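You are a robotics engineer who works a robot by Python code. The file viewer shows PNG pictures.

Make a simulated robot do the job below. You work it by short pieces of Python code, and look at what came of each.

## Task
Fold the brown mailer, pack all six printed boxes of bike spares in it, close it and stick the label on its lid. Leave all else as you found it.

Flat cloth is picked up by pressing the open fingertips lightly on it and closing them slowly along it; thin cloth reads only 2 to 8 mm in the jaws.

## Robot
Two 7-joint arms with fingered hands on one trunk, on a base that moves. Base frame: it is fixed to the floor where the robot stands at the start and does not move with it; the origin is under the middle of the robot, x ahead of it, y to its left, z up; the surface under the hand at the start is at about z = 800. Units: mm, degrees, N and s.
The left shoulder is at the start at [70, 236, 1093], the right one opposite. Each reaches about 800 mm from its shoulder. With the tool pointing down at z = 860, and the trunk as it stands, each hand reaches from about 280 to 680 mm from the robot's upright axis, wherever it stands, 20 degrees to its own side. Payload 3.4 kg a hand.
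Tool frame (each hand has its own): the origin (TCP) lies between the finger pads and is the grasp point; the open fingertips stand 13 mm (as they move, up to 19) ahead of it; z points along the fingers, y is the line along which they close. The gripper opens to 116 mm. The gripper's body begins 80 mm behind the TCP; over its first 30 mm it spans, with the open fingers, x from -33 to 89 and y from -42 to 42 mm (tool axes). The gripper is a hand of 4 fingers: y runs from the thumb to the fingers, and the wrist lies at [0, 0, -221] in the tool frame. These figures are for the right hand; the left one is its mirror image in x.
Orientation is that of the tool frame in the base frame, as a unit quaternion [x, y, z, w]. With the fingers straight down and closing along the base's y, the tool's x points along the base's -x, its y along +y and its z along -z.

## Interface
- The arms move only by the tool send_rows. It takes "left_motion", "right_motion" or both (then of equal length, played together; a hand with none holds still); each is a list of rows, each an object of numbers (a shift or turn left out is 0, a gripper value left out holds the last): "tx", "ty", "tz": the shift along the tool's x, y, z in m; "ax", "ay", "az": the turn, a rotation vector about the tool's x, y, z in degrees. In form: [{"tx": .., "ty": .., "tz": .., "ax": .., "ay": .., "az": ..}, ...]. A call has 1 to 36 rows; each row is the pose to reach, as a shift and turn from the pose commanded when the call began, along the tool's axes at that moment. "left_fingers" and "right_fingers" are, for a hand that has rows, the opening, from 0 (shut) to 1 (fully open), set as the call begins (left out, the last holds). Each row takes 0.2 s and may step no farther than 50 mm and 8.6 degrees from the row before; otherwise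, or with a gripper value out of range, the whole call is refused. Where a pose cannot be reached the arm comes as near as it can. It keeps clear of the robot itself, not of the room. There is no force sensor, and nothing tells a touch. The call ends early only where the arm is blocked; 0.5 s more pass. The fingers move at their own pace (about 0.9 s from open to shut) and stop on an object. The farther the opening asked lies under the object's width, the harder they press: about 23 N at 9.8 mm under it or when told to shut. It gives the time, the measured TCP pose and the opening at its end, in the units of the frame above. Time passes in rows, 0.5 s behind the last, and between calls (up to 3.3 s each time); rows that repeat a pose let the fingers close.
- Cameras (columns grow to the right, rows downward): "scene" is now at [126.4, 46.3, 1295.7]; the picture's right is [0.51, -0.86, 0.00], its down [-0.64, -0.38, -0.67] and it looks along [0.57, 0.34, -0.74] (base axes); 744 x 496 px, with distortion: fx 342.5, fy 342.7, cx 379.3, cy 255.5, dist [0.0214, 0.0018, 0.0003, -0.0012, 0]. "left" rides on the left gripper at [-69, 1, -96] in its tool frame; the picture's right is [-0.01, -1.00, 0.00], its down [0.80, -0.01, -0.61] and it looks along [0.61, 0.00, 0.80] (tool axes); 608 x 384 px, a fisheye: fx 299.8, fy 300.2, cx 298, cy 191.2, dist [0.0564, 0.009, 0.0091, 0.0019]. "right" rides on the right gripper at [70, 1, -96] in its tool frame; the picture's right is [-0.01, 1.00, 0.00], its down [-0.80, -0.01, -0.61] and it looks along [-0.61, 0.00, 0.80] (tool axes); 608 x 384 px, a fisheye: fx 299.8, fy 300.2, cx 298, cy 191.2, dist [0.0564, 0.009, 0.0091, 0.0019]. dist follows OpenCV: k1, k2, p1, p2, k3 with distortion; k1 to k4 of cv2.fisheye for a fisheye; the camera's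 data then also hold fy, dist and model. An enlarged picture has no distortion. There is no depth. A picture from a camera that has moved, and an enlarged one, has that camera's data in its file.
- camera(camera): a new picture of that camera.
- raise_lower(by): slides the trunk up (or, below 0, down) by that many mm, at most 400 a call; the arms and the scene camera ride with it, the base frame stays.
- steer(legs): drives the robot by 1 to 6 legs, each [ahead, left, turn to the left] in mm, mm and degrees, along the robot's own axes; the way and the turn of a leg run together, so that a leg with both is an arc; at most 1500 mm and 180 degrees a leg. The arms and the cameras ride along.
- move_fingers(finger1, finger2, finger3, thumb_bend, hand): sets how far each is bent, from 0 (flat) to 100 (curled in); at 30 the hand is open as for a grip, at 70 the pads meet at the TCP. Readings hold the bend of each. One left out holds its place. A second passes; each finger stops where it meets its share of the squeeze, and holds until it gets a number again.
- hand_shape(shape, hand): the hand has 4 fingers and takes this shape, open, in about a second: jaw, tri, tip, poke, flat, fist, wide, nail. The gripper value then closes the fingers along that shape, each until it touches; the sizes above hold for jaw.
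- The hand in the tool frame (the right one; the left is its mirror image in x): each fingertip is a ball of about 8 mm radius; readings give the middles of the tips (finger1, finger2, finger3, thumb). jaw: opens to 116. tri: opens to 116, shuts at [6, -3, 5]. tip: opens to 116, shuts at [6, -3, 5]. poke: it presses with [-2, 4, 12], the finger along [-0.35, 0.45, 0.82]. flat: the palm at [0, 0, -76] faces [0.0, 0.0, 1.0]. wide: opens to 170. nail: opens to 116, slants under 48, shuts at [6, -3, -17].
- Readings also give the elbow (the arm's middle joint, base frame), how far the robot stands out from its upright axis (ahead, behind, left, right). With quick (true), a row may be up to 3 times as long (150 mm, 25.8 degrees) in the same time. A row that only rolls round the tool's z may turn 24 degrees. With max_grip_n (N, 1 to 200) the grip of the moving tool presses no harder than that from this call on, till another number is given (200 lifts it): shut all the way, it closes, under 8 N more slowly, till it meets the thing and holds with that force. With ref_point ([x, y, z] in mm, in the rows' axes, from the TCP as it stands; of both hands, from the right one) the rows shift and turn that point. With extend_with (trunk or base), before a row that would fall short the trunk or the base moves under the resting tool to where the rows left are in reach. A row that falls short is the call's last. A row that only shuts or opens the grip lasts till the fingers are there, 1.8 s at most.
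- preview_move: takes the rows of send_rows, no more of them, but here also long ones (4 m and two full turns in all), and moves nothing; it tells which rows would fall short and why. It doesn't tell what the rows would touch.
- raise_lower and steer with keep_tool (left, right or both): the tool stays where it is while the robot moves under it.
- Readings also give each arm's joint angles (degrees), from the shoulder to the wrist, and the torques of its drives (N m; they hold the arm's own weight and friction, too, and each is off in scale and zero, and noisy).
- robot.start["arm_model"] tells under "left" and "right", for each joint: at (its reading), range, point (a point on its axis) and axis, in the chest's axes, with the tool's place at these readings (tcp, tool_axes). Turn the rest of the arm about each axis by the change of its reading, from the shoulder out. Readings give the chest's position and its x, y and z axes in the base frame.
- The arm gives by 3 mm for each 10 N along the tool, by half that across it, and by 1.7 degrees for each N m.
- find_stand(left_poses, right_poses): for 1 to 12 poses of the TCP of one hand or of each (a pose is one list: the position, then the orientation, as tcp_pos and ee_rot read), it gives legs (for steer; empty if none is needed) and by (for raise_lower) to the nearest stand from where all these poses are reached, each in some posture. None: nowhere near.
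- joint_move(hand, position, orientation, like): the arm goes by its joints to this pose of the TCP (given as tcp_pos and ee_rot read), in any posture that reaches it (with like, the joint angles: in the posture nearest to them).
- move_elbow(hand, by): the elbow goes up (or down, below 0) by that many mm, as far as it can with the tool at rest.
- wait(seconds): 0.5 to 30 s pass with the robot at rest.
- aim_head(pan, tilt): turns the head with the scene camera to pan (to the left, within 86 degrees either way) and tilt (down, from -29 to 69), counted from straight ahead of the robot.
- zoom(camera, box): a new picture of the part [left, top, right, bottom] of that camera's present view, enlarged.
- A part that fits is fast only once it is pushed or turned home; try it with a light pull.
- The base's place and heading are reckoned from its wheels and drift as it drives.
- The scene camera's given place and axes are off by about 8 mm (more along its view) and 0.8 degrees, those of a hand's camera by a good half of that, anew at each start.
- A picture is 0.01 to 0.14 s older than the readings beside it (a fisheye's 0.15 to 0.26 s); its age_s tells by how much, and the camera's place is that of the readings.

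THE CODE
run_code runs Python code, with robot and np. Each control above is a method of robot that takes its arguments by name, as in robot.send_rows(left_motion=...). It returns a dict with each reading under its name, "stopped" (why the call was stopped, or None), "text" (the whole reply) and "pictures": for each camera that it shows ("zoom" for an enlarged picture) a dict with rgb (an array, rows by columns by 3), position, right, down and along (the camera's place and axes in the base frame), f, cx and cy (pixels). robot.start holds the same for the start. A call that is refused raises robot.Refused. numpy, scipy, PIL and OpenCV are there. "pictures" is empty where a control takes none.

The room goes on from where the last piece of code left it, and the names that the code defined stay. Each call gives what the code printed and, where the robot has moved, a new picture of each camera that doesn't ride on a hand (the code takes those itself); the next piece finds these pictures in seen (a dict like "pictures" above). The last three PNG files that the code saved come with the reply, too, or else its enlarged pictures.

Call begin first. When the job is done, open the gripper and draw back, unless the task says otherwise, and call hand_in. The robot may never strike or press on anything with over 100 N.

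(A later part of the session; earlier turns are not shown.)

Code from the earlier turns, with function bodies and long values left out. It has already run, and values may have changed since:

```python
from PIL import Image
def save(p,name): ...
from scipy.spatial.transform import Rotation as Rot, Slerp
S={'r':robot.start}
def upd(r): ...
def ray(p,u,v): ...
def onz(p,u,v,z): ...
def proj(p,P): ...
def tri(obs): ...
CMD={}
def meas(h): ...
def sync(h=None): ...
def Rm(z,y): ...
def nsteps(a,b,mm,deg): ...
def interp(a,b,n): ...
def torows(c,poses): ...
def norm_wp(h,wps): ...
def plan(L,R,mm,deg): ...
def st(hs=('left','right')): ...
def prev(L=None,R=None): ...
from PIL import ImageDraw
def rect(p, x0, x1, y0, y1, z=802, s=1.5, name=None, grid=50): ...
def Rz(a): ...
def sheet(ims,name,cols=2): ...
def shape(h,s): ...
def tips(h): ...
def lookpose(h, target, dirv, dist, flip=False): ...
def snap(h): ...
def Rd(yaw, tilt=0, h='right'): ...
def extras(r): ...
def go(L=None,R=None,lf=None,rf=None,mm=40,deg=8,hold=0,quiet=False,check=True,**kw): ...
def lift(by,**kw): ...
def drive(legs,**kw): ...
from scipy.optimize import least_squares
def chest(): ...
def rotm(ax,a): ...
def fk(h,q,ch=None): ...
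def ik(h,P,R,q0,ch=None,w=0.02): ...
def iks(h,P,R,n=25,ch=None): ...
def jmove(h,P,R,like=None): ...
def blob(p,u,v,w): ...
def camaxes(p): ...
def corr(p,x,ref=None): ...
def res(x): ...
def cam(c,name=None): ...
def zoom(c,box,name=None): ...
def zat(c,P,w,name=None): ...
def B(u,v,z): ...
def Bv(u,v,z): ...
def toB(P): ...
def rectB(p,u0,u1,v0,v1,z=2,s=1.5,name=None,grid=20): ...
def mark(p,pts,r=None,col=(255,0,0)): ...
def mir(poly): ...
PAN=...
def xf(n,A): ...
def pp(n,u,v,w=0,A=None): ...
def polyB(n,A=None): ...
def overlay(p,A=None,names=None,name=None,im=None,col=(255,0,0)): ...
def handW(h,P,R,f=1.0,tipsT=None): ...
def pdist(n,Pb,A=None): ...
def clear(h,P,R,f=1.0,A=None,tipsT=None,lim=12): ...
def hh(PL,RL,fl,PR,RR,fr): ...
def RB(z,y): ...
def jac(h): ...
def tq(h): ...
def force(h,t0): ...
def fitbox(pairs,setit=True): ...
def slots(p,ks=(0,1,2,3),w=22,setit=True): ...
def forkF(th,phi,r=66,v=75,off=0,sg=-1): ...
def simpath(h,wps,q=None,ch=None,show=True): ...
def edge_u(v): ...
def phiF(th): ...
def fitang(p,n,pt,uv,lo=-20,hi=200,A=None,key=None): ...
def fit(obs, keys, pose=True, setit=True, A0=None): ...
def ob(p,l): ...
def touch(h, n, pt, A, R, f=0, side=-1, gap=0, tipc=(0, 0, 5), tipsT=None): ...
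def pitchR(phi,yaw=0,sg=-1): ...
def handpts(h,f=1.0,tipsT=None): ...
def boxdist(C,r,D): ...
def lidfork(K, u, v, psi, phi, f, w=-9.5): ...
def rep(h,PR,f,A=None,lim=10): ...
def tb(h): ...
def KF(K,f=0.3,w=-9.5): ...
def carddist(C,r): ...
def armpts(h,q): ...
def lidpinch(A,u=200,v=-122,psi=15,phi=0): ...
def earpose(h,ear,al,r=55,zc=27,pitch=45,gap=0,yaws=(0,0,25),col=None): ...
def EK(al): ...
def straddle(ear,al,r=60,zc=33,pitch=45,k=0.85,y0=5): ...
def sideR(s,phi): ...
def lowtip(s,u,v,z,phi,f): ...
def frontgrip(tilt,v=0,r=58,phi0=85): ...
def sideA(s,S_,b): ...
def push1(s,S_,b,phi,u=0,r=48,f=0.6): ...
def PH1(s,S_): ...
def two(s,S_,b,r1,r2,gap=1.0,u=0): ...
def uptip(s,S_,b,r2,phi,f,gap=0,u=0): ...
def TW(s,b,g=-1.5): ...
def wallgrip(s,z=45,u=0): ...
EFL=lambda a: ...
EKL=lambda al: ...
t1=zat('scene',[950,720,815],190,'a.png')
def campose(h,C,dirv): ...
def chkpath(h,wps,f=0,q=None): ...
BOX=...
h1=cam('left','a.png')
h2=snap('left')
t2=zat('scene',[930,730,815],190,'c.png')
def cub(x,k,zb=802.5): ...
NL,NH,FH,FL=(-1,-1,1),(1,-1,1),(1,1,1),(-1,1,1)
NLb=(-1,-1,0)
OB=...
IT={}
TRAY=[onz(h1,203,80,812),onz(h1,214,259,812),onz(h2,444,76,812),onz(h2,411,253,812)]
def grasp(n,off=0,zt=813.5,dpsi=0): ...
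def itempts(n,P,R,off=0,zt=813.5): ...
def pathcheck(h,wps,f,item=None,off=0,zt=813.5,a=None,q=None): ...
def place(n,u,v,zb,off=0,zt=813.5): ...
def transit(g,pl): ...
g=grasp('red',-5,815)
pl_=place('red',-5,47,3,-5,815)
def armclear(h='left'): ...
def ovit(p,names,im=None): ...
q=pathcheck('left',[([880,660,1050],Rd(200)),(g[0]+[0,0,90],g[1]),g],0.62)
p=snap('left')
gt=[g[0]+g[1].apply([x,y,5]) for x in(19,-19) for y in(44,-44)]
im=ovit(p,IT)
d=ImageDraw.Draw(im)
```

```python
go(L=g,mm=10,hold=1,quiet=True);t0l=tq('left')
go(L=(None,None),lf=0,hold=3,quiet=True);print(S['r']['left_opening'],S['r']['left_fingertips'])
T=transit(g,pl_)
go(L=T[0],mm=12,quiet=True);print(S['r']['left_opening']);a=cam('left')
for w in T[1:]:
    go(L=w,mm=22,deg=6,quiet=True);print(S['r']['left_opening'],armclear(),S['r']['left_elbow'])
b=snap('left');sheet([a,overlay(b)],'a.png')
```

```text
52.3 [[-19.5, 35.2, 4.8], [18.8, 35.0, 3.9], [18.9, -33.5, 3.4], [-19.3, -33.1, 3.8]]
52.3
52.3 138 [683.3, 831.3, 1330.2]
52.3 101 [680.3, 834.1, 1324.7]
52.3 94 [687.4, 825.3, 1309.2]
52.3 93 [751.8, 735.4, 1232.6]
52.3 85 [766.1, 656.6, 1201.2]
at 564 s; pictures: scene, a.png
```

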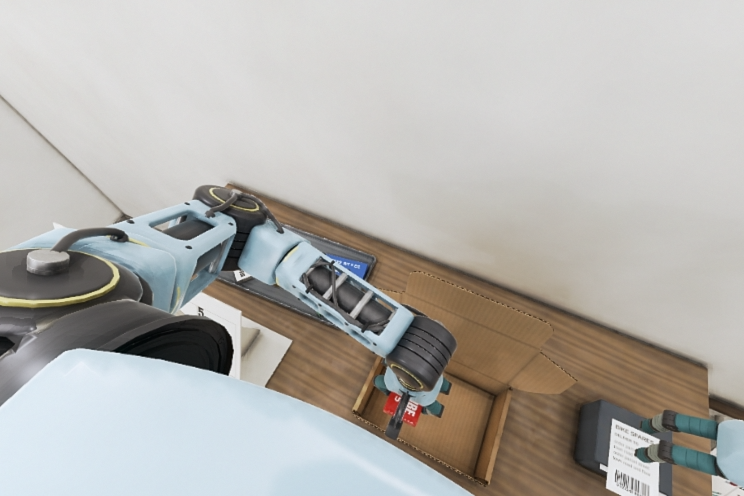

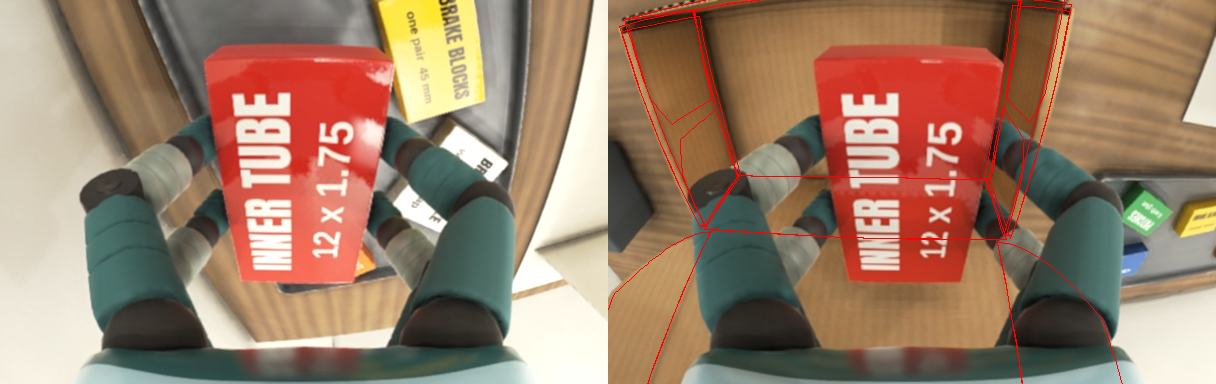

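```python
def setdown(pl,fopen,extra=1.0):
    go(L=(pl[0]+[0,0,8],pl[1]),mm=14,quiet=True);t0=tq('left')
    for dz in (3,1,-0.5,-2,-3.5):
        go(L=(pl[0]+[0,0,dz],pl[1]),mm=3,quiet=True,check=False);F=force('left',t0);print(dz,round(meas('left')[0][2]-pl[0][2],1),F,end=' | ')
        if F[2]<-4.5 and dz<=1: break
    print('arm',armclear())
    go(L=(None,None),lf=fopen,hold=3,quiet=True)
    go(L=(np.r_[pl[0][:2],935],pl[1]),mm=15,quiet=True)
setdown(pl_,0.6)
a=overlay(snap('left'))
def back(g,f):
    T=transit(g,pl_)[::-1][1:-1];return T+[(g[0]+[0,0,90],g[1]),(g[0]+[0,0,35],g[1])]
def hoverpic(g,f,names,name='a.png',others=[]):
    p=snap('left');gt=[g[0]+g[1].apply([x,y,5]) for x in(19,-19) for y in(8+58*f,-8-58*f)]
    im=ovit(p,names);d=ImageDraw.Draw(im)
    for u,v in proj(p,gt): d.ellipse([u-3,v-3,u+3,v+3],fill=(255,0,255))
    sheet([im]+others,name)
g=grasp('blue',3,813.5);pl_=place('blue',2,-47,3,3)
W=back(g,0.55);pathcheck('left',W+[g],0.55)
go(L=W,lf=0.55,mm=25,quiet=True);hoverpic(g,0.55,['blue','green','yellow'],others=[a])
```

```text
3 4.9 [-0.4  0.1 -0.1] | 1 3.1 [-0.4 -0.5 -1.1] | -0.5 1.1 [-0.2 -0.4 -0.4] | -2 -1.4 [-0.7 -1.4 -3. ] | -3.5 -1.5 [-0.6 -1.8 -3.7] | arm 46
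[700. 440. 945.] q [ 45.  50. -96. 132.  41. -81.  18.] e0.0 card 163 arm 86 {} elb [ 749.  733. 1233.]
[725. 555. 945.] q [ 41.  77. -94. 137.  42. -66.  31.] e0.0 card 62 arm 91 {} elb [ 689.  822. 1309.]
[790. 600. 945.] q [ 45.  82. -90. 128.  55. -60.  25.] e0.0 card 59 arm 90 {} elb [ 680.  831. 1331.]
[900. 600. 940.] q [ 51.  71. -85. 105.  68. -64.   9.] e0.0 card 84 arm 110 {} elb [ 722.  801. 1305.]
[953. 600. 908.] q [ 50.  60. -81.  87.  71. -63.  44.] e0.0 card 176 arm 132 {} elb [ 745.  769. 1276.]
[953. 600. 854.] q [ 46.  54. -83.  76.  70. -57.  41.] e0.0 card 214 arm 106 {} elb [ 751.  746. 1250.]
[953. 600. 818.] q [ 44.  48. -83.  67.  70. -53.  38.] e0.0 card 214 arm 91 {} elb [ 753.  727. 1232.]
at 582 s; pictures: scene, a.png
```

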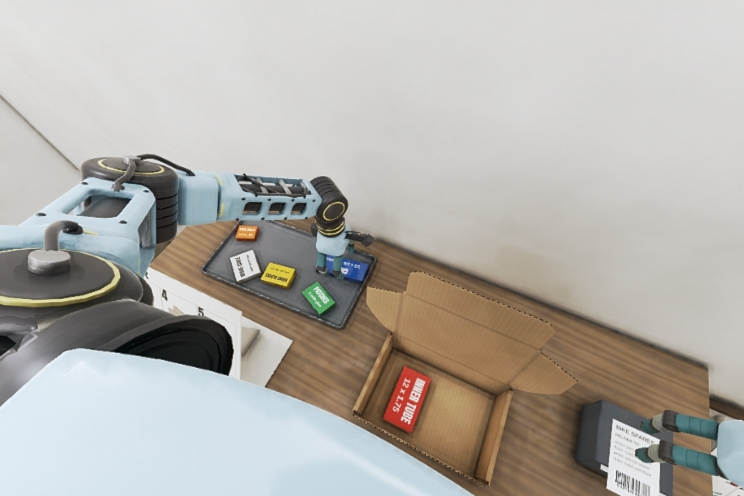

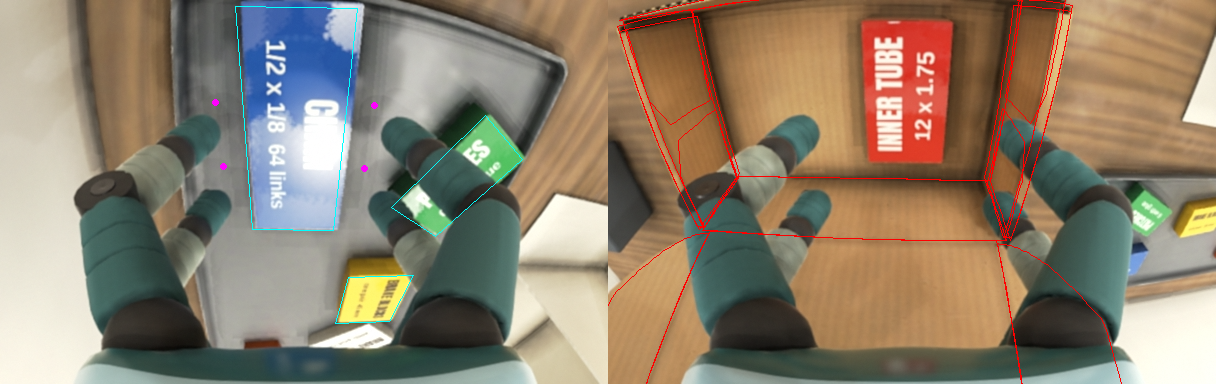

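```python
def pick_carry(n,g,pl,off,zt=813.5):
    T=transit(g,pl);pathcheck('left',T+[pl],0.45,n,off,zt,a=g)
    go(L=g,mm=10,hold=1,quiet=True)
    go(L=(None,None),lf=0,hold=3,quiet=True);o=S['r']['left_opening'];print('grip',o,S['r']['left_fingertips'])
    go(L=T[0],mm=12,quiet=True)
    assert abs(S['r']['left_opening']-o)<3 and o>25
    a=cam('left')
    go(L=T[1:],mm=22,deg=6,quiet=True);print(S['r']['left_opening'],armclear())
    assert abs(S['r']['left_opening']-o)<3
    return a
a0=pick_carry('blue',g,pl_,3)
setdown(pl_,0.55);a=overlay(snap('left'))
g=grasp('yellow',0);pl_=place('yellow',22,47,28.5,0)
W=back(g,0.55);pathcheck('left',W+[g],0.55)
go(L=W,lf=0.55,mm=25,quiet=True);hoverpic(g,0.55,['white','green','yellow'],others=[a,a0])
```

```text
[953. 600. 878.] q [ 48.  57. -82.  81.  70. -59.  43.] e0.0 card 214 arm 100 {} elb [ 748.  757. 1263.]
[900. 600. 940.] q [ 51.  70. -85. 105.  68. -64.   9.] e0.0 card 164 arm 123 {} elb [ 721.  800. 1305.]
[790. 600. 945.] q [ 45.  82. -89. 128.  55. -60.  25.] e0.0 card 66 arm 99 {} elb [ 680.  831. 1332.]
[725. 555. 945.] q [ 41.  77. -94. 137.  42. -66.  31.] e0.0 card 59 arm 90 {} elb [ 688.  822. 1309.]
[700. 440. 945.] q [ 45.  50. -97. 132.  41. -81.  18.] e0.0 card 82 arm 91 {} elb [ 749.  733. 1235.]
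[687. 273. 935.] q [ 48.  13. -95. 104.  47. -87.  10.] e0.0 card 188 arm 86 {'lid': 23} elb [ 769.  564. 1192.]
[687. 273. 819.] q [  40.    7. -101.   82.   40.  -71.    4.] e0.0 card 330 arm 84 {'K': 17, 'lid': 19, 'F': 21, 'IR': 11, 'base': 0} elb [ 734.  548. 1162.]
grip 44.4 [[-19.0, 29.7, 5.7], [19.5, 30.0, 4.8], [19.6, -28.2, 4.2], [-18.6, -28.7, 3.9]]
44.3 106
3 4.3 [ 0.1 -2.  -2.5] | 1 2.6 [ 1.  -1.6 -0.8] | -0.5 0.2 [ 0.3 -2.3 -2.4] | -2 0.7 [ 0.2 -0.9 -1.5] | -3.5 -2.3 [ 0.5 -2.  -3. ] | arm 81
[700. 440. 945.] q [ 45.  50. -96. 132.  40. -81.  18.] e0.0 card 163 arm 85 {} elb [ 749.  733. 1234.]
[725. 555. 945.] q [ 41.  78. -94. 137.  42. -66.  31.] e0.0 card 62 arm 91 {} elb [ 688.  821. 1310.]
[790. 600. 945.] q [ 45.  83. -90. 128.  55. -60.  25.] e0.0 card 59 arm 90 {} elb [ 679.  831. 1332.]
[889. 700. 940.] q [ 49.  84. -86. 103.  76. -55.  -6.] e0.0 card 71 arm 105 {} elb [ 680.  832. 1340.]
[889. 744. 908.] q [ 45.  83. -87.  94.  80. -49.  28.] e0.0 card 131 arm 114 {} elb [ 680.  831. 1334.]
[889. 744. 854.] q [ 41.  75. -89.  83.  80. -43.  26.] e0.0 card 127 arm 84 {} elb [ 697.  814. 1302.]
[889. 744. 818.] q [ 39.  69. -90.  75.  82. -39.  24.] e0.0 card 127 arm 66 {} elb [ 707.  799. 1278.]
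at 612 s; pictures: scene, a.png
```

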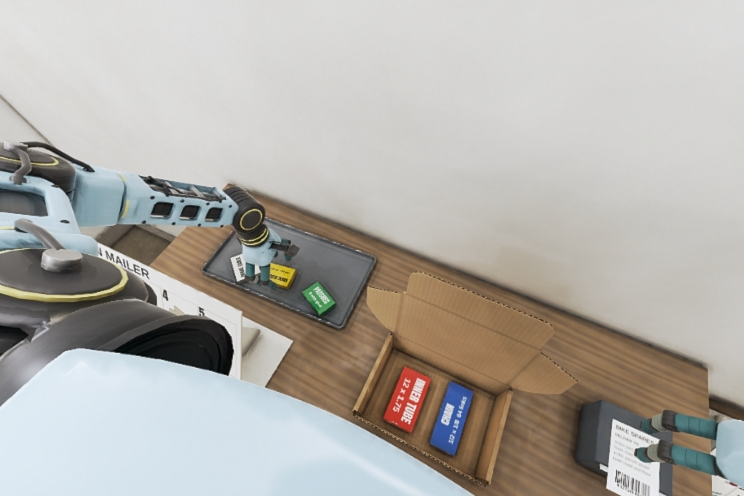

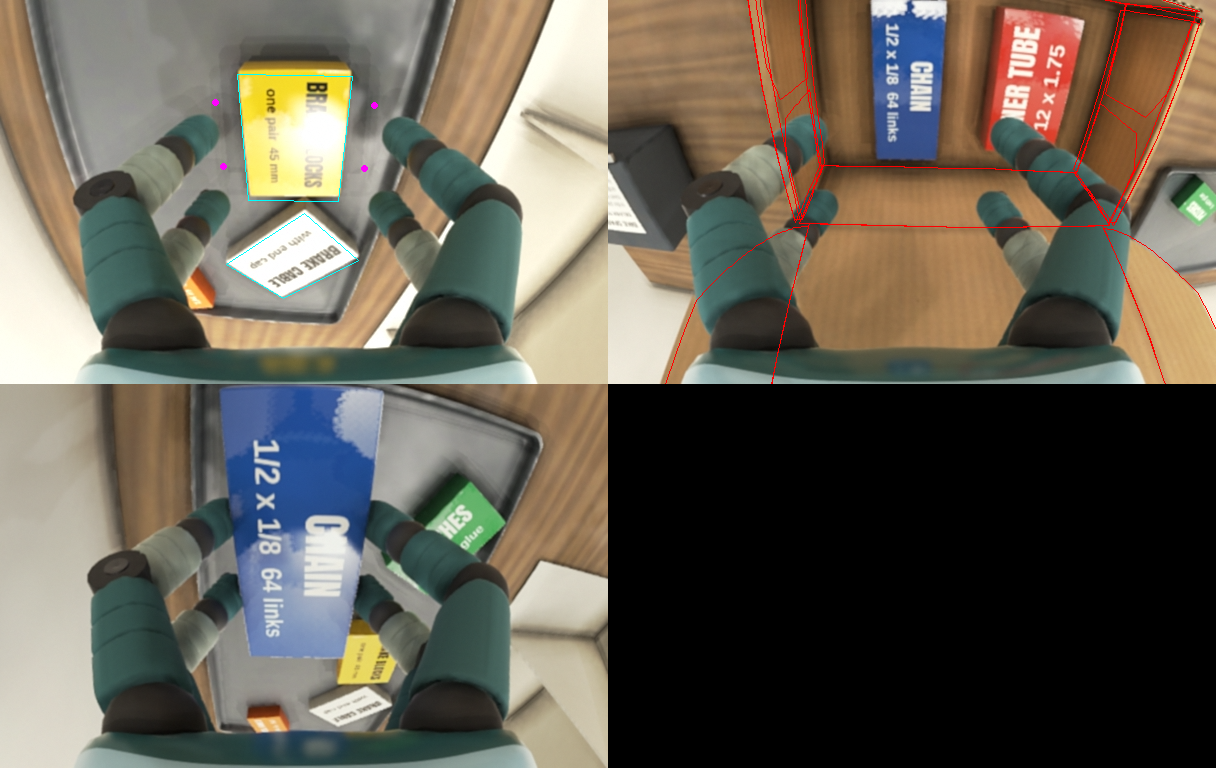

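```python
def setdown(pl,fopen):
    go(L=(pl[0]+[0,0,8],pl[1]),mm=14,quiet=True)
    go(L=(pl[0]+[0,0,4],pl[1]),mm=3,quiet=True);t0=tq('left')
    for dz in (1.5,0,-1.5,-3,-4.5,-6):
        go(L=(pl[0]+[0,0,dz],pl[1]),mm=3,quiet=True,check=False);F=force('left',t0);print(dz,round(meas('left')[0][2]-pl[0][2],1),F,end=' | ')
        if F[2]<-3.5 and dz<=0: break
    print('arm',armclear())
    go(L=(None,None),lf=fopen,hold=3,quiet=True)
    go(L=(np.r_[pl[0][:2],935],pl[1]),mm=15,quiet=True)
pl_=place('yellow',22,47,27,0)
a0=pick_carry('yellow',g,pl_,0)
setdown(pl_,0.55);a=overlay(snap('left'))
g=grasp('white',6,813);pl_=place('white',2,-47,21.5,6,813)
W=back(g,0.6);pathcheck('left',W+[g],0.6)
go(L=W,lf=0.6,mm=25,quiet=True);hoverpic(g,0.6,['white','green','orange'],others=[a,a0])
```

```text
[889. 744. 878.] q [ 42.  78. -88.  89.  79. -46.  28.] e0.0 card 127 arm 76 {} elb [ 690.  825. 1316.]
[889. 700. 940.] q [ 48.  83. -85. 103.  75. -56.  -6.] e0.0 card 121 arm 104 {} elb [ 681.  834. 1339.]
[790. 600. 945.] q [ 44.  82. -89. 128.  55. -61.  25.] e0.0 card 66 arm 99 {} elb [ 680.  833. 1330.]
[725. 555. 945.] q [ 40.  77. -93. 137.  42. -66.  31.] e0.0 card 59 arm 90 {} elb [ 689.  823. 1307.]
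[700. 440. 945.] q [ 45.  49. -96. 132.  41. -81.  18.] e0.0 card 82 arm 90 {} elb [ 749.  733. 1233.]
[720. 363. 935.] q [ 49.  32. -96. 117.  46. -83.   5.] e0.0 card 183 arm 90 {} elb [ 776.  657. 1213.]
[720. 363. 843.] q [  42.   27. -100.  100.   40.  -71.    1.] e0.0 card 246 arm 63 {'lid': 14, 'K': 24, 'IL': 12, 'base': 24} elb [ 755.  640. 1185.]
grip 44.3 [[-19.2, 30.9, 4.2], [18.5, 29.8, 3.8], [18.8, -29.5, 3.9], [-18.7, -29.2, 3.8]]
44.3 98
1.5 3.1 [-0.3  0.3 -0.5] | 0 0.5 [-0.7  0.3 -0.2] | -1.5 -0.9 [-0.1  0.1 -0.2] | -3 -1.0 [-0.2  1.2  1.8] | -4.5 -1.8 [-1.2  0.7 -0.8] | -6 -2.1 [ 0.1 -0.6 -6.8] | arm 64
[700. 440. 945.] q [ 45.  50. -96. 132.  41. -81.  18.] e0.0 card 162 arm 91 {} elb [ 749.  733. 1235.]
[725. 555. 945.] q [ 41.  77. -94. 137.  42. -66.  31.] e0.0 card 61 arm 91 {} elb [ 688.  821. 1310.]
[790. 600. 945.] q [ 45.  82. -90. 128.  55. -60.  25.] e0.0 card 59 arm 90 {} elb [ 679.  831. 1332.]
[897. 700. 940.] q [ 49.  82. -86. 101.  76. -56.  -7.] e0.0 card 72 arm 106 {} elb [ 684.  830. 1337.]
[897. 843. 908.] q [ 44.  84. -88.  77.  97. -46. -44.] e0.0 card 109 arm 110 {} elb [ 674.  834. 1337.]
[897. 843. 853.] q [ 39.  75. -90.  65. 101. -41. -49.] e0.0 card 117 arm 78 {} elb [ 694.  815. 1300.]
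[897. 843. 818.] q [ 36.  67. -89.  55. 106. -39. -54.] e0.0 card 119 arm 60 {} elb [ 704.  798. 1271.]
at 641 s; pictures: scene, a.png
```

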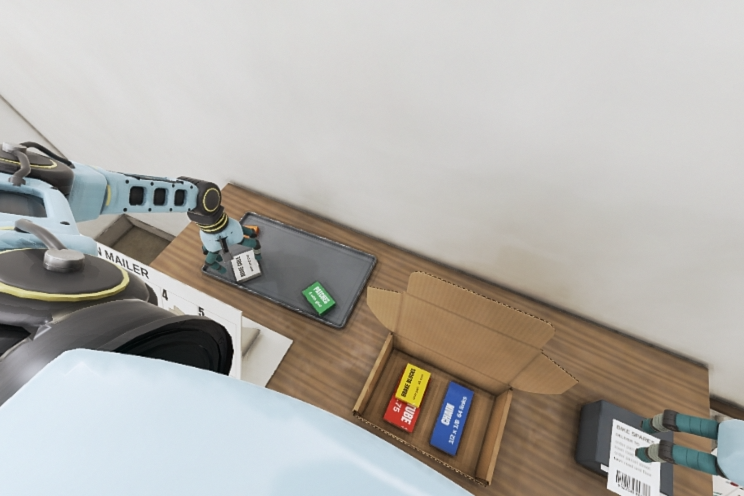

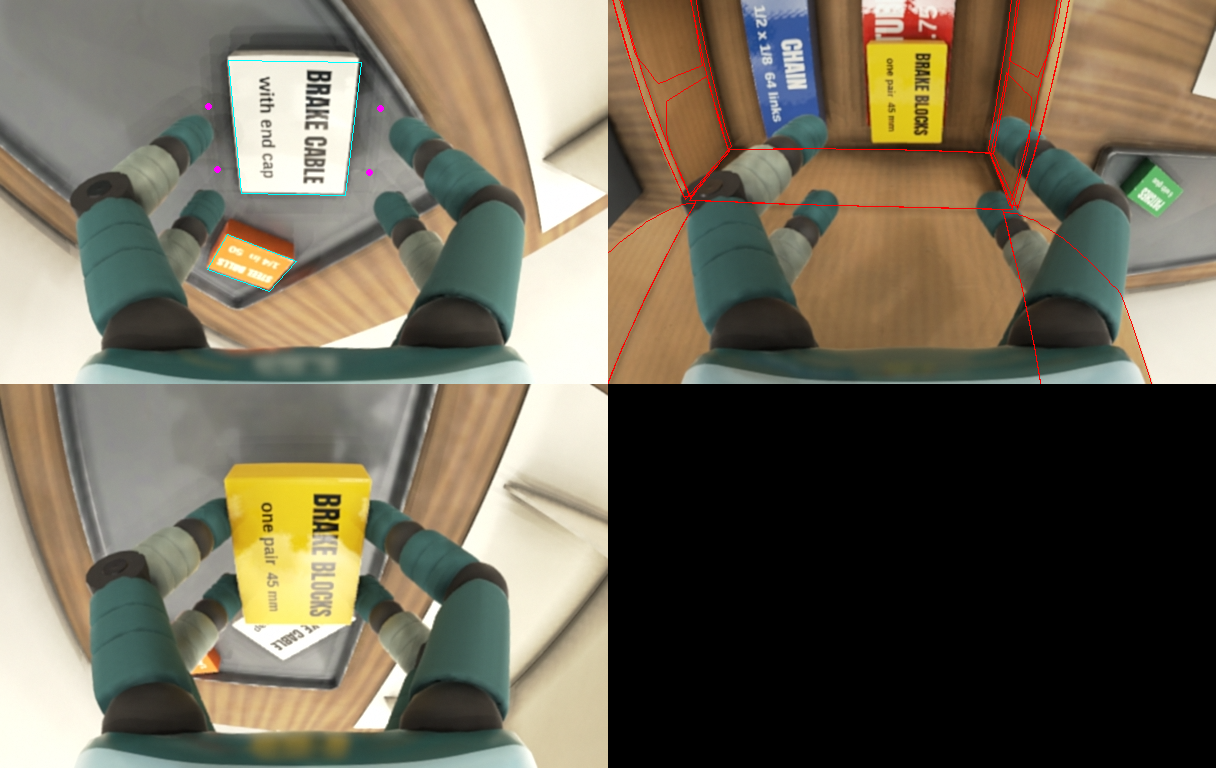

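```python
pl_=place('white',2,-47,20,6,813)
a0=pick_carry('white',g,pl_,6,813)
setdown(pl_,0.6);a=overlay(snap('left'))
g=grasp('green',8,815);pl_=place('green',2,-47,35,8,815)
W=back(g,0.47);pathcheck('left',W+[g],0.47)
go(L=W,lf=0.47,mm=25,quiet=True);hoverpic(g,0.47,['green','orange'],others=[a,a0])
```

```text
[897. 843. 878.] q [ 42.  80. -89.  72.  98. -43. -45.] e0.0 card 119 arm 71 {} elb [ 685.  828. 1318.]
[897. 700. 940.] q [ 49.  82. -86. 102.  76. -56.  -7.] e0.0 card 121 arm 99 {} elb [ 684.  832. 1335.]
[790. 600. 945.] q [ 45.  82. -89. 128.  55. -61.  25.] e0.0 card 66 arm 99 {} elb [ 680.  833. 1330.]
[725. 555. 945.] q [ 41.  77. -93. 137.  42. -67.  31.] e0.0 card 59 arm 90 {} elb [ 689.  823. 1307.]
[700. 440. 945.] q [ 45.  49. -97. 132.  41. -81.  18.] e0.0 card 82 arm 90 {} elb [ 751.  733. 1233.]
[690. 272. 935.] q [ 48.  12. -95. 104.  47. -87.  10.] e0.0 card 188 arm 86 {} elb [ 770.  564. 1192.]
[690. 272. 836.] q [  41.    8. -101.   85.   41.  -73.    4.] e0.0 card 331 arm 85 {'IR': 11, 'base': 17} elb [ 741.  552. 1166.]
grip 50.7 [[-19.5, 34.3, 4.9], [19.1, 32.8, 6.0], [18.4, -33.1, 4.1], [-18.8, -32.8, 4.6]]
50.7 110
1.5 3.3 [ 0.  -0.1 -0.2] | 0 1.6 [ 0.1 -0.  -0. ] | -1.5 -0.4 [0.2 2.2 3.2] | -3 -0.9 [-1.  -0.8 -2.6] | -4.5 -1.2 [-1.4 -0.6 -4.2] | arm 86
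[700. 440. 945.] q [ 46.  50. -98. 132.  41. -81.  19.] e0.0 card 164 arm 90 {} elb [ 752.  732. 1236.]
[725. 555. 945.] q [ 43.  77. -95. 137.  42. -66.  32.] e0.0 card 62 arm 91 {} elb [ 690.  821. 1310.]
[790. 600. 945.] q [ 46.  83. -91. 128.  55. -60.  25.] e0.0 card 59 arm 90 {} elb [ 680.  831. 1332.]
[860. 629. 940.] q [ 50.  79. -88. 113.  66. -59.  10.] e0.0 card 76 arm 107 {} elb [ 694.  823. 1327.]
[860. 629. 910.] q [ 47.  76. -89. 108.  64. -56.  22.] e0.0 card 123 arm 110 {} elb [ 701.  816. 1313.]
[860. 629. 855.] q [ 43.  68. -91.  98.  62. -49.  21.] e0.0 card 118 arm 81 {} elb [ 714.  798. 1284.]
[860. 629. 820.] q [ 41.  63. -93.  91.  61. -46.  21.] e0.0 card 118 arm 64 {} elb [ 720.  783. 1264.]
at 671 s; pictures: scene, a.png
```

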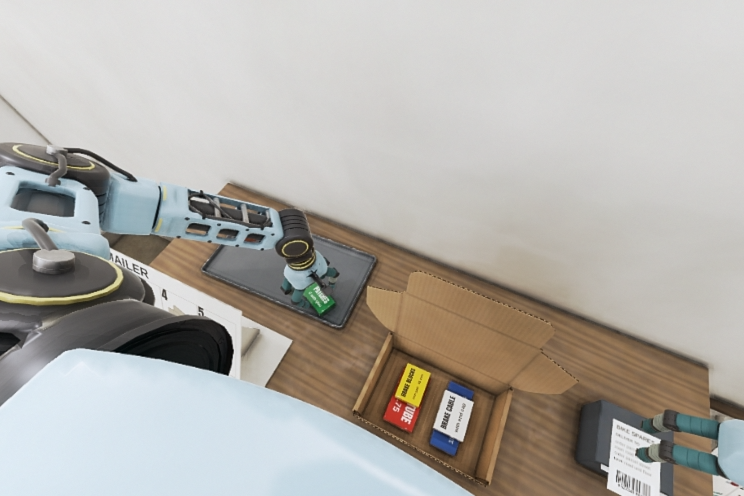

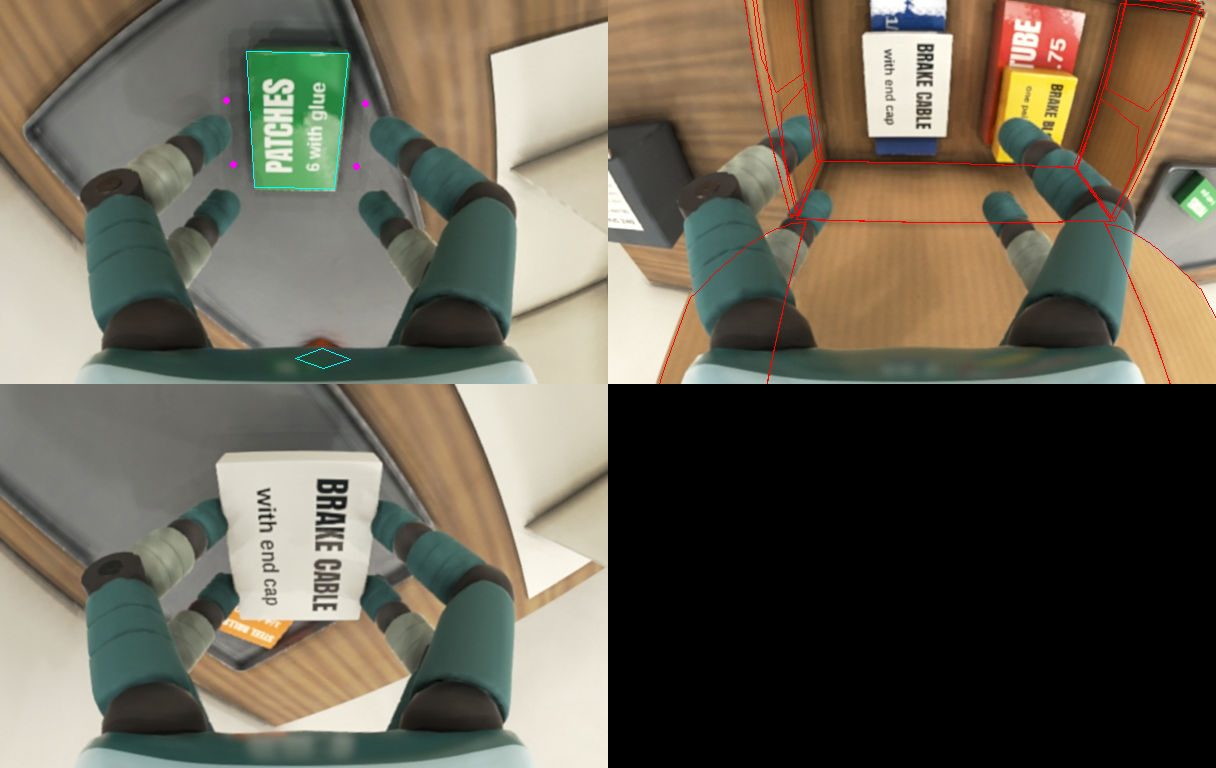

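```python
def pick_carry(n,g,pl,off,zt=813.5,N=10):
    T=transit(g,pl)
    go(L=g,mm=10,hold=1,quiet=True)
    go(L=(None,None),lf=0,hold=6,quiet=True,max_grip_n=N);o=S['r']['left_opening'];print('grip',o,S['r']['left_fingertips'])
    go(L=T[0],mm=10,quiet=True)
    assert abs(S['r']['left_opening']-o)<3 and o>25
    a=cam('left')
    return a,T
pl_=place('green',2,-47,35.5,8,815)
a0,T=pick_carry('green',g,pl_,8,815)
go(L=T[1:],mm=20,deg=6,quiet=True);print(S['r']['left_opening'],armclear())
wz=zat('scene',B(0,-20,30),90)
assert S['r']['left_opening']>30
setdown(pl_,0.5);a=overlay(snap('left'))
sheet([a,a0,wz],'a.png')
g=grasp('orange',0,812.5)
for dz in(0,-50,-80):
    cp,cR=chest();q,e=ik('left',*g,np.array([40,70,-85,50,95,-45,20.]),ch=(cp+[0,0,dz],cR));print(dz,q,e)
```

```text
grip 39.8 [[-20.0, 28.0, 4.9], [18.7, 28.5, 3.8], [18.4, -27.0, 4.9], [-18.8, -26.7, 4.6]]
0.0 110
Traceback (most recent call last):
  File "code101", line 14, in <module>
    assert S['r']['left_opening']>30
           ^^^^^^^^^^^^^^^^^^^^^^^^^
AssertionError
at 683 s; pictures: scene, 1064_zoom.png
```

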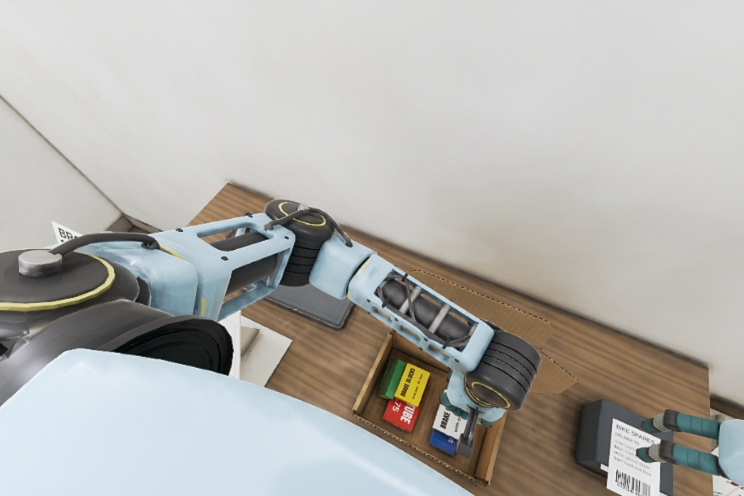

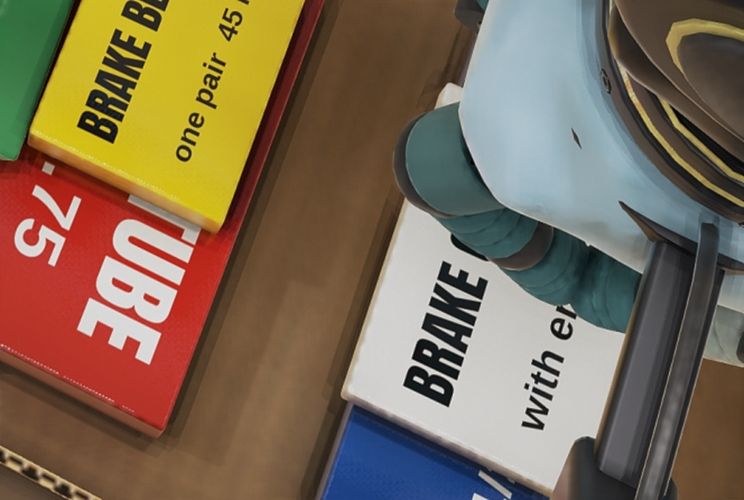

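```python
go(L=(B(-25,60,140),Rd(180+BOX['a'],-10)),lf=1,mm=20,quiet=True,max_grip_n=200)
k1=snap('left');kz=zat('left',B(20,80,30),200)
go(L=(B(-40,-20,150),Rd(180+BOX['a']+25,-10)),mm=20,quiet=True)
k2=snap('left');ks=zat('scene',B(10,60,30),110)
sheet([overlay(k1),kz,overlay(k2),ks,a0],'a.png')
```

```text
at 687 s; pictures: scene, a.png
```

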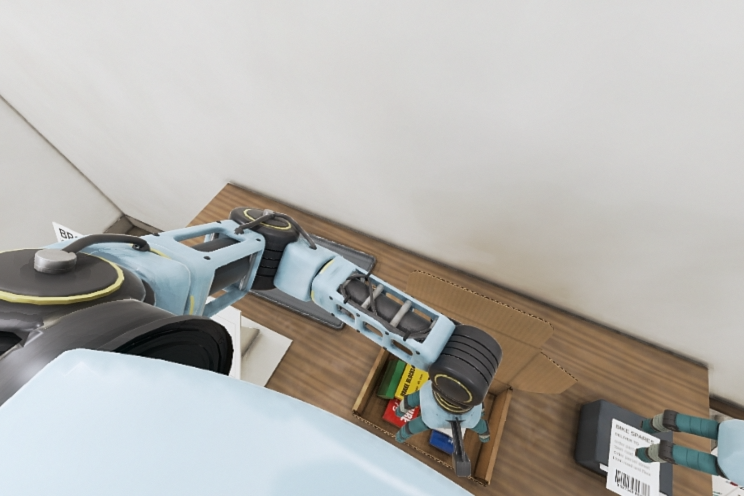

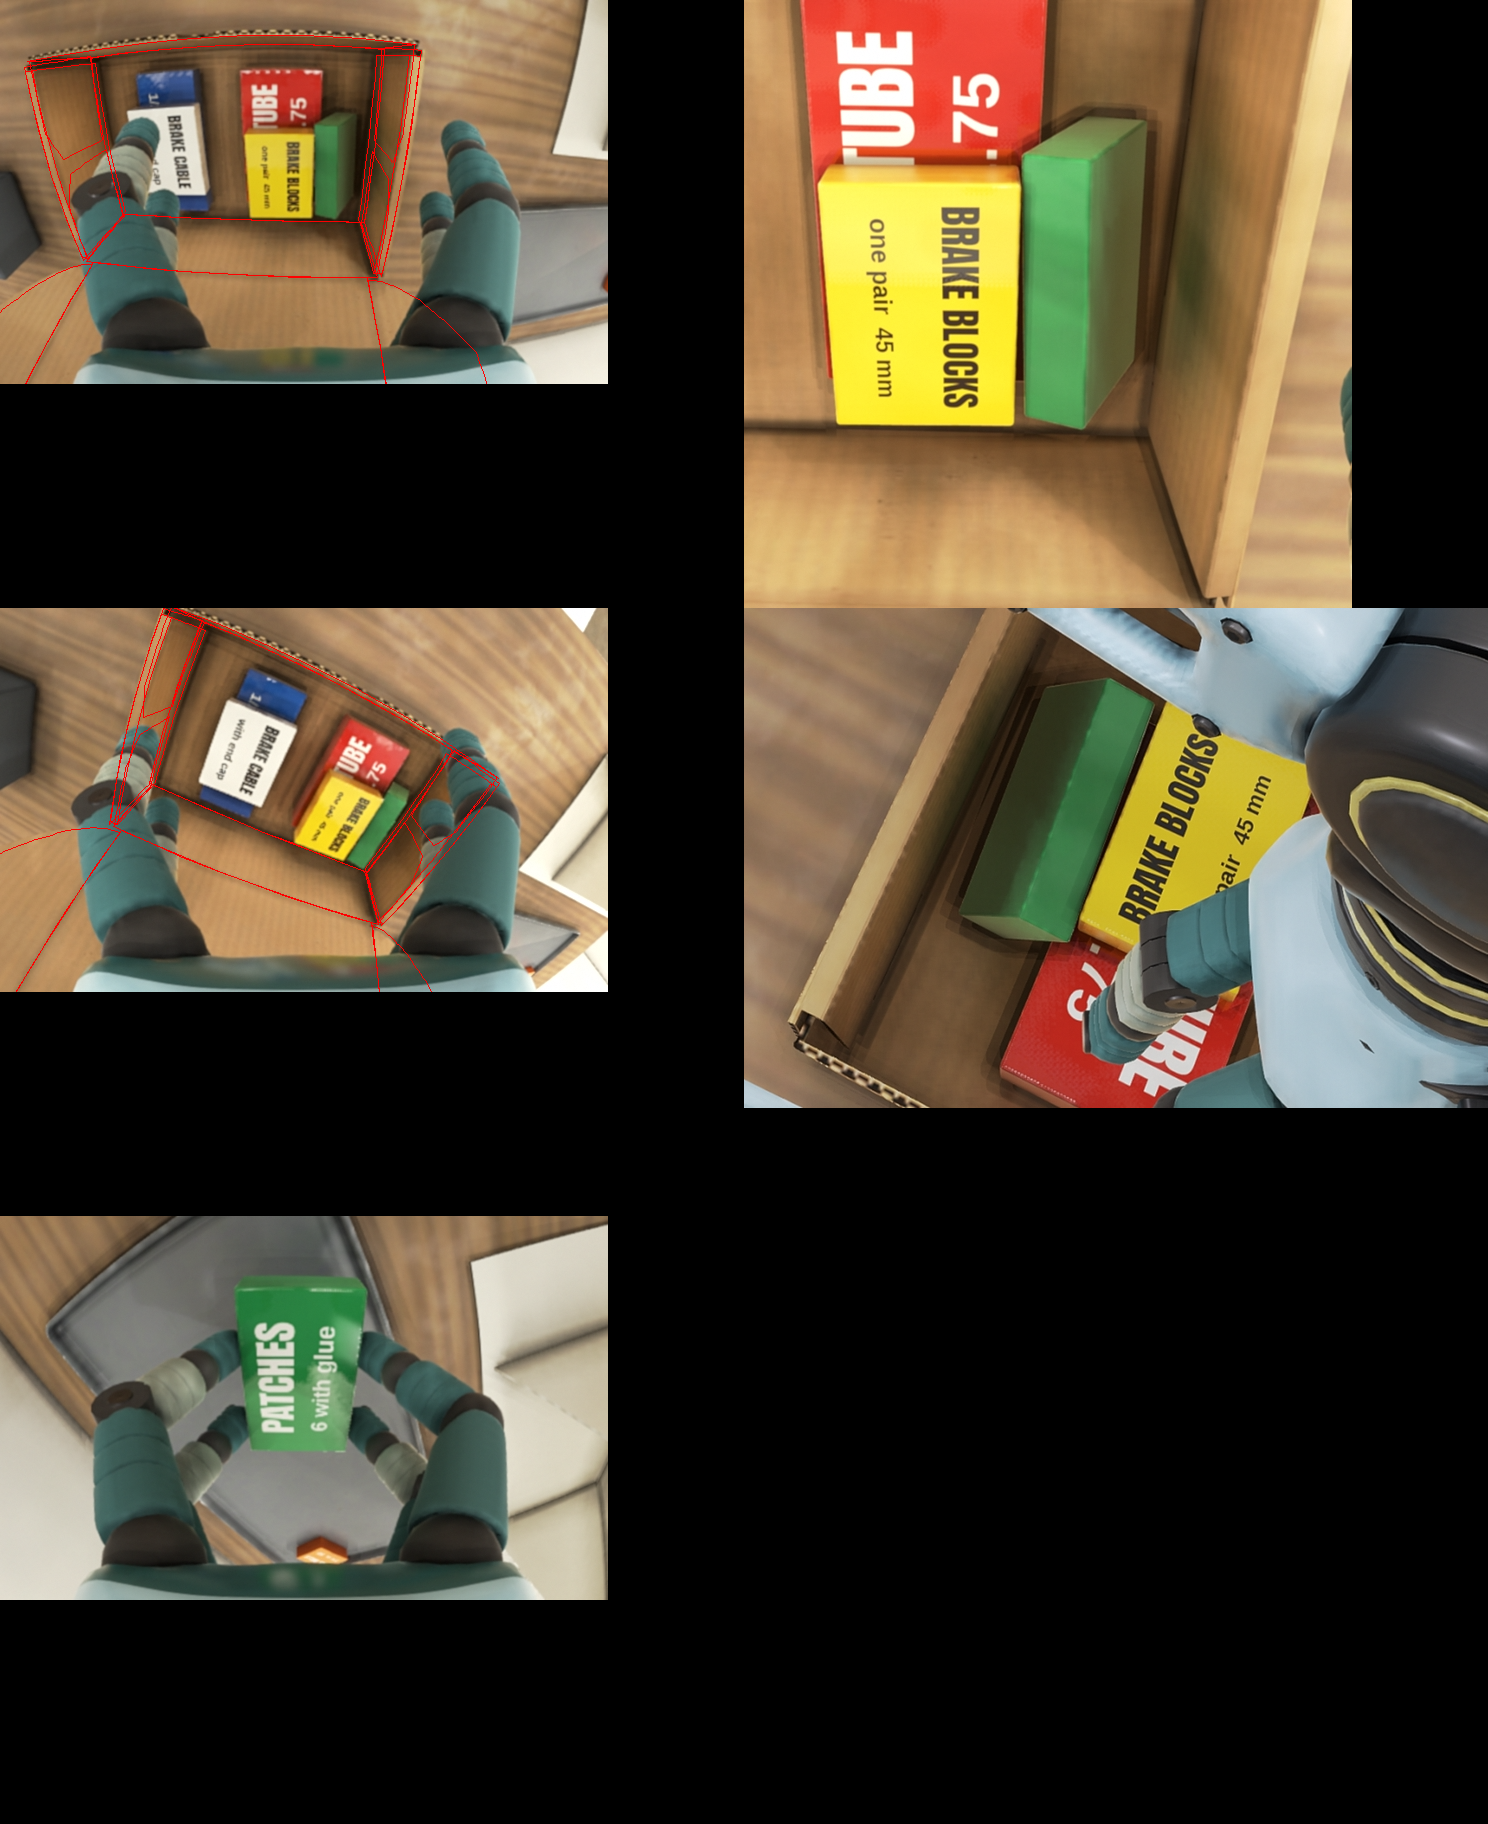

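```python
prs={'top in near':((278,152),(328,333)),'top out near':((349,158),(274,307)),'top out far':((341,428),(364,70)),'top in far':((281,415),(409,98)),'bot out near':((402,121),(218,304)),'bot out far':((391,345),(302,79)),
'yel near left':((276,180),(337,319)),'yel far left':((270,425),(421,97))}
for n,(a,b) in prs.items():
    X,e=tri([(kz,*a),(ks,*b)]);print(n,toB(X),round(e[0],1))
print('wall top inner near',toB(onz(ks,62,402,882)),toB(onz(kz,462,597,882)),toB(onz(kz,402,428,803)))
print('red',[toB(onz(k1,u,v,827)) for u,v in((241,73),(322,73))],toB(onz(ks,257,459,827)))
print('white',[toB(onz(k2,u,v,838)) for u,v in((234,91),(297,121),(260,198),(199,176))])
```

```text
top in near [-20.8  71.2  20.6] 2.6
top out near [-28.3  86.   58.8] 2.4
top out far [48.7 90.8 50.2] 2.6
top in far [49.3 74.9 42.4] 2.1
bot out near [-31.8 102.1  37.5] 2.3
bot out far [ 50.6 112.8  -3.7] 3.4
yel near left [-19.9  69.5  44.5] 2.8
yel far left [50.2 71.5 46.4] 2.2
wall top inner near [-78.1 125.2  82. ] [ 79.4 124.1  82. ] [ 77.5 121.6   3. ]
red [array([-61.2,  17.7,  27. ]), array([-61.8,  77.5,  27. ])] [-62.1  73.1  27. ]
white [array([-39.7, -73.2,  38. ]), array([-38.8, -20. ,  38. ]), array([ 35.5, -19.5,  38. ]), array([ 39.1, -75.1,  38. ])]
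at 687 s; pictures: none, as the robot has not moved
```

```python
Rp=pitchR(90)
go(L=(B(0,60,150),Rp),mm=20,quiet=True)
def mf(h,**k):
    r=upd(robot.move_fingers(hand=h,**k));print(k,r[h+'_bend'],r[h+'_fingertips'],extras(r))
mf('left',finger2=100)
mf('left',finger3=100)
mf('left',finger1=39,thumb_bend=39)
p=snap('left');sheet([overlay(p),zat('scene',B(0,60,150),160)],'a.png')
```

```text
{'finger2': 100} [30.0, 62.0, 30.0, 27.0] [[-19.3, 66.8, 5.3], [18.8, 17.2, 7.9], [19.1, -66.0, 5.5], [-19.4, -66.7, 4.2]] {}
{'finger3': 100} [30.0, 84.0, 60.0, 27.0] [[-19.3, 66.8, 5.3], [18.7, -14.7, -11.7], [19.9, -20.3, 8.6], [-19.4, -66.7, 4.2]] {}
{'finger1': 39, 'thumb_bend': 39} [39.0, 86.0, 64.0, 39.0] [[-19.0, 53.3, 5.7], [18.2, -14.2, -17.2], [19.4, -14.6, 8.2], [-18.3, -53.7, 4.9]] {}
at 695 s; pictures: scene, a.png
```

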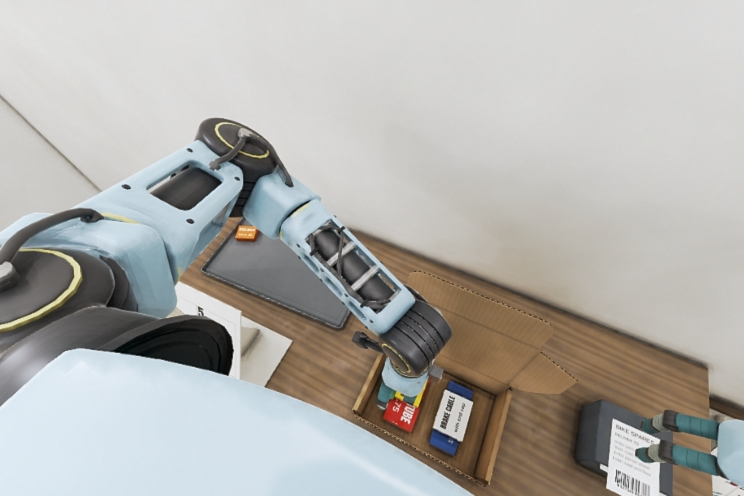

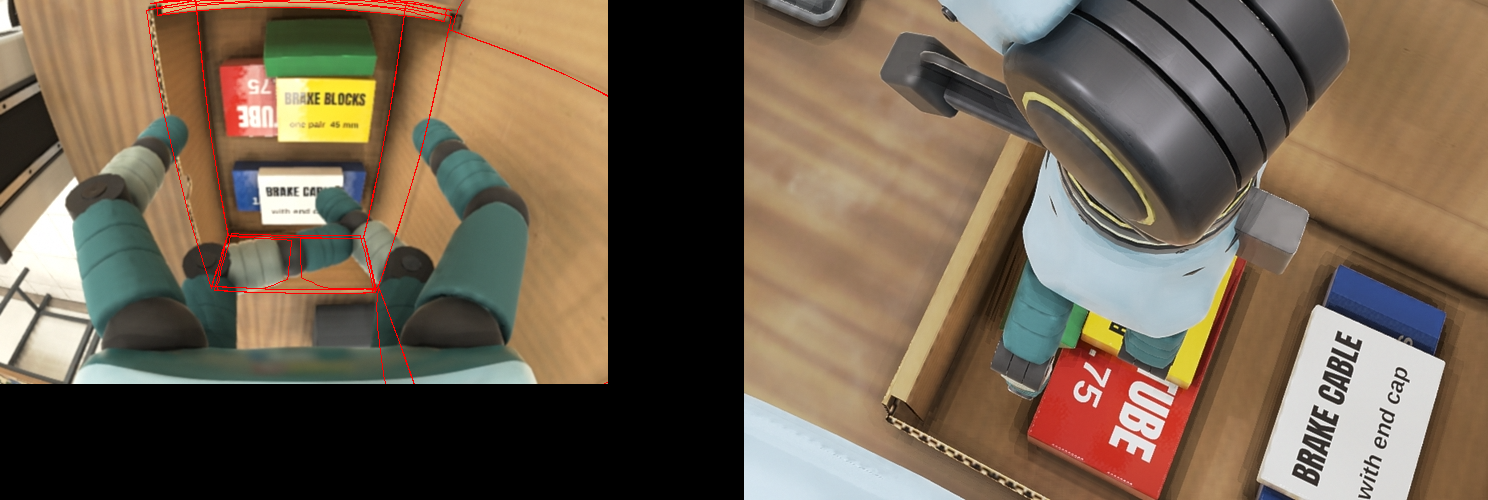

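```python
k3=p
mf('left',finger2=100);mf('left',finger2=100);mf('left',finger3=100);mf('left',finger3=100)
for n,(a,b) in {'top in near':((278,152),(264,76)),'top in far':((281,415),(375,75)),'top out near':((349,158),(264,50)),'top out far':((341,428),(376,50)),'yel near left':((276,180),(277,79)),'yel far left':((270,425),(375,79)),'bot out near':((402,121),(274,19))}.items():
    X,e=tri([(kz,*a),(k3,*b)]);print(n,toB(X),round(e[0],1))
```

```text
{'finger2': 100} [39.0, 98.0, 72.0, 39.0] [[-19.0, 53.3, 5.7], [18.6, -18.9, -39.7], [18.9, -5.7, 2.6], [-18.3, -53.7, 4.9]] {}
{'finger2': 100} [39.0, 100.0, 83.0, 39.0] [[-19.0, 53.3, 5.7], [18.9, -17.7, -43.2], [18.9, 10.7, -12.1], [-18.3, -53.7, 4.9]] {}
{'finger3': 100} [39.0, 100.0, 86.0, 39.0] [[-19.0, 53.3, 5.7], [19.3, -18.5, -44.1], [19.6, 12.4, -18.8], [-18.3, -53.7, 4.9]] {}
{'finger3': 100} [39.0, 100.0, 86.0, 39.0] [[-19.0, 53.3, 5.7], [19.3, -18.5, -44.1], [19.6, 12.4, -18.8], [-18.3, -53.7, 4.9]] {}
top in near [-25.6  72.7  38.9] 0.1
top in far [54.  76.6 36.5] 1.4
top out near [-24.8  91.1  38.4] 0.4
top out far [52.1 94.8 43.2] 0.6
yel near left [-17.3  71.5  38.7] 1.6
yel far left [54.1 73.9 40.6] 0.4
bot out near [-22.9 110.2  -6.2] 2.2
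at 700 s; pictures: scene
```

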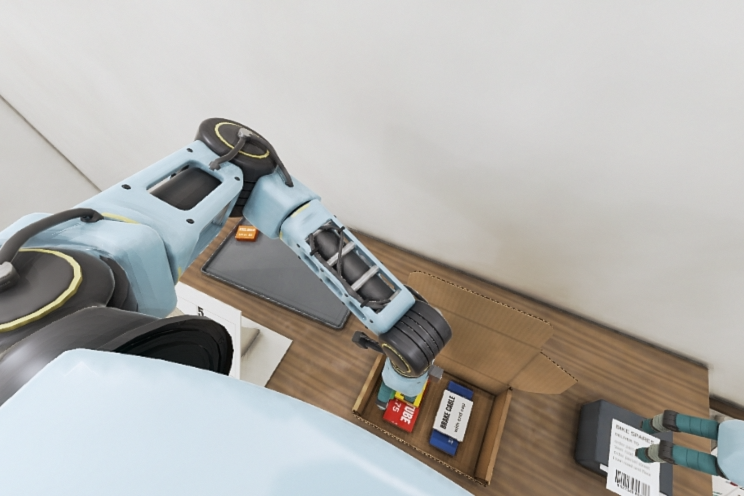

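```python
def pinchpose(u,v,z,roll=0):
    R=Rot.from_rotvec(Bv(1,0,0)*np.radians(roll))*pitchR(90);return B(u,v,z)-R.apply([-19,0,5]),R
w=pinchpose(11,87,38)
TT=S['r']['left_fingertips'];print(clear('left',*w,tipsT=TT,lim=20))
chkpath('left',[pinchpose(11,87,70),w])
go(L=pinchpose(11,87,66),mm=15,quiet=True);print(S['r']['left_bend'],tb('left'))
a=snap('left')
go(L=w,mm=6,quiet=True);print(tb('left'));b=snap('left')
sheet([a,b],'a.png')
```

```text
{'table': 29.3, 'K': (4.5, 34), 'lid': (4.5, 34)}
[712. 385. 875.] q [  61.   29. -118.  111.   47.  -65.  -76.] e0.0 card 120
[712. 385. 843.] q [  58.   27. -119.  105.   45.  -61.  -77.] e0.0 card 107
[39.0, 100.0, 86.0, 39.0] [[-42.1  86.9  67.3]
 [ 29.8  48.7 117. ]
 [ -1.2  48.3  91.8]
 [ 64.9  86.1  67.8]]
[[-43.   86.5  38.5]
 [ 29.9  48.9  89.1]
 [ -1.9  48.1  63. ]
 [ 64.1  86.   39. ]]
at 704 s; pictures: scene, a.png
```

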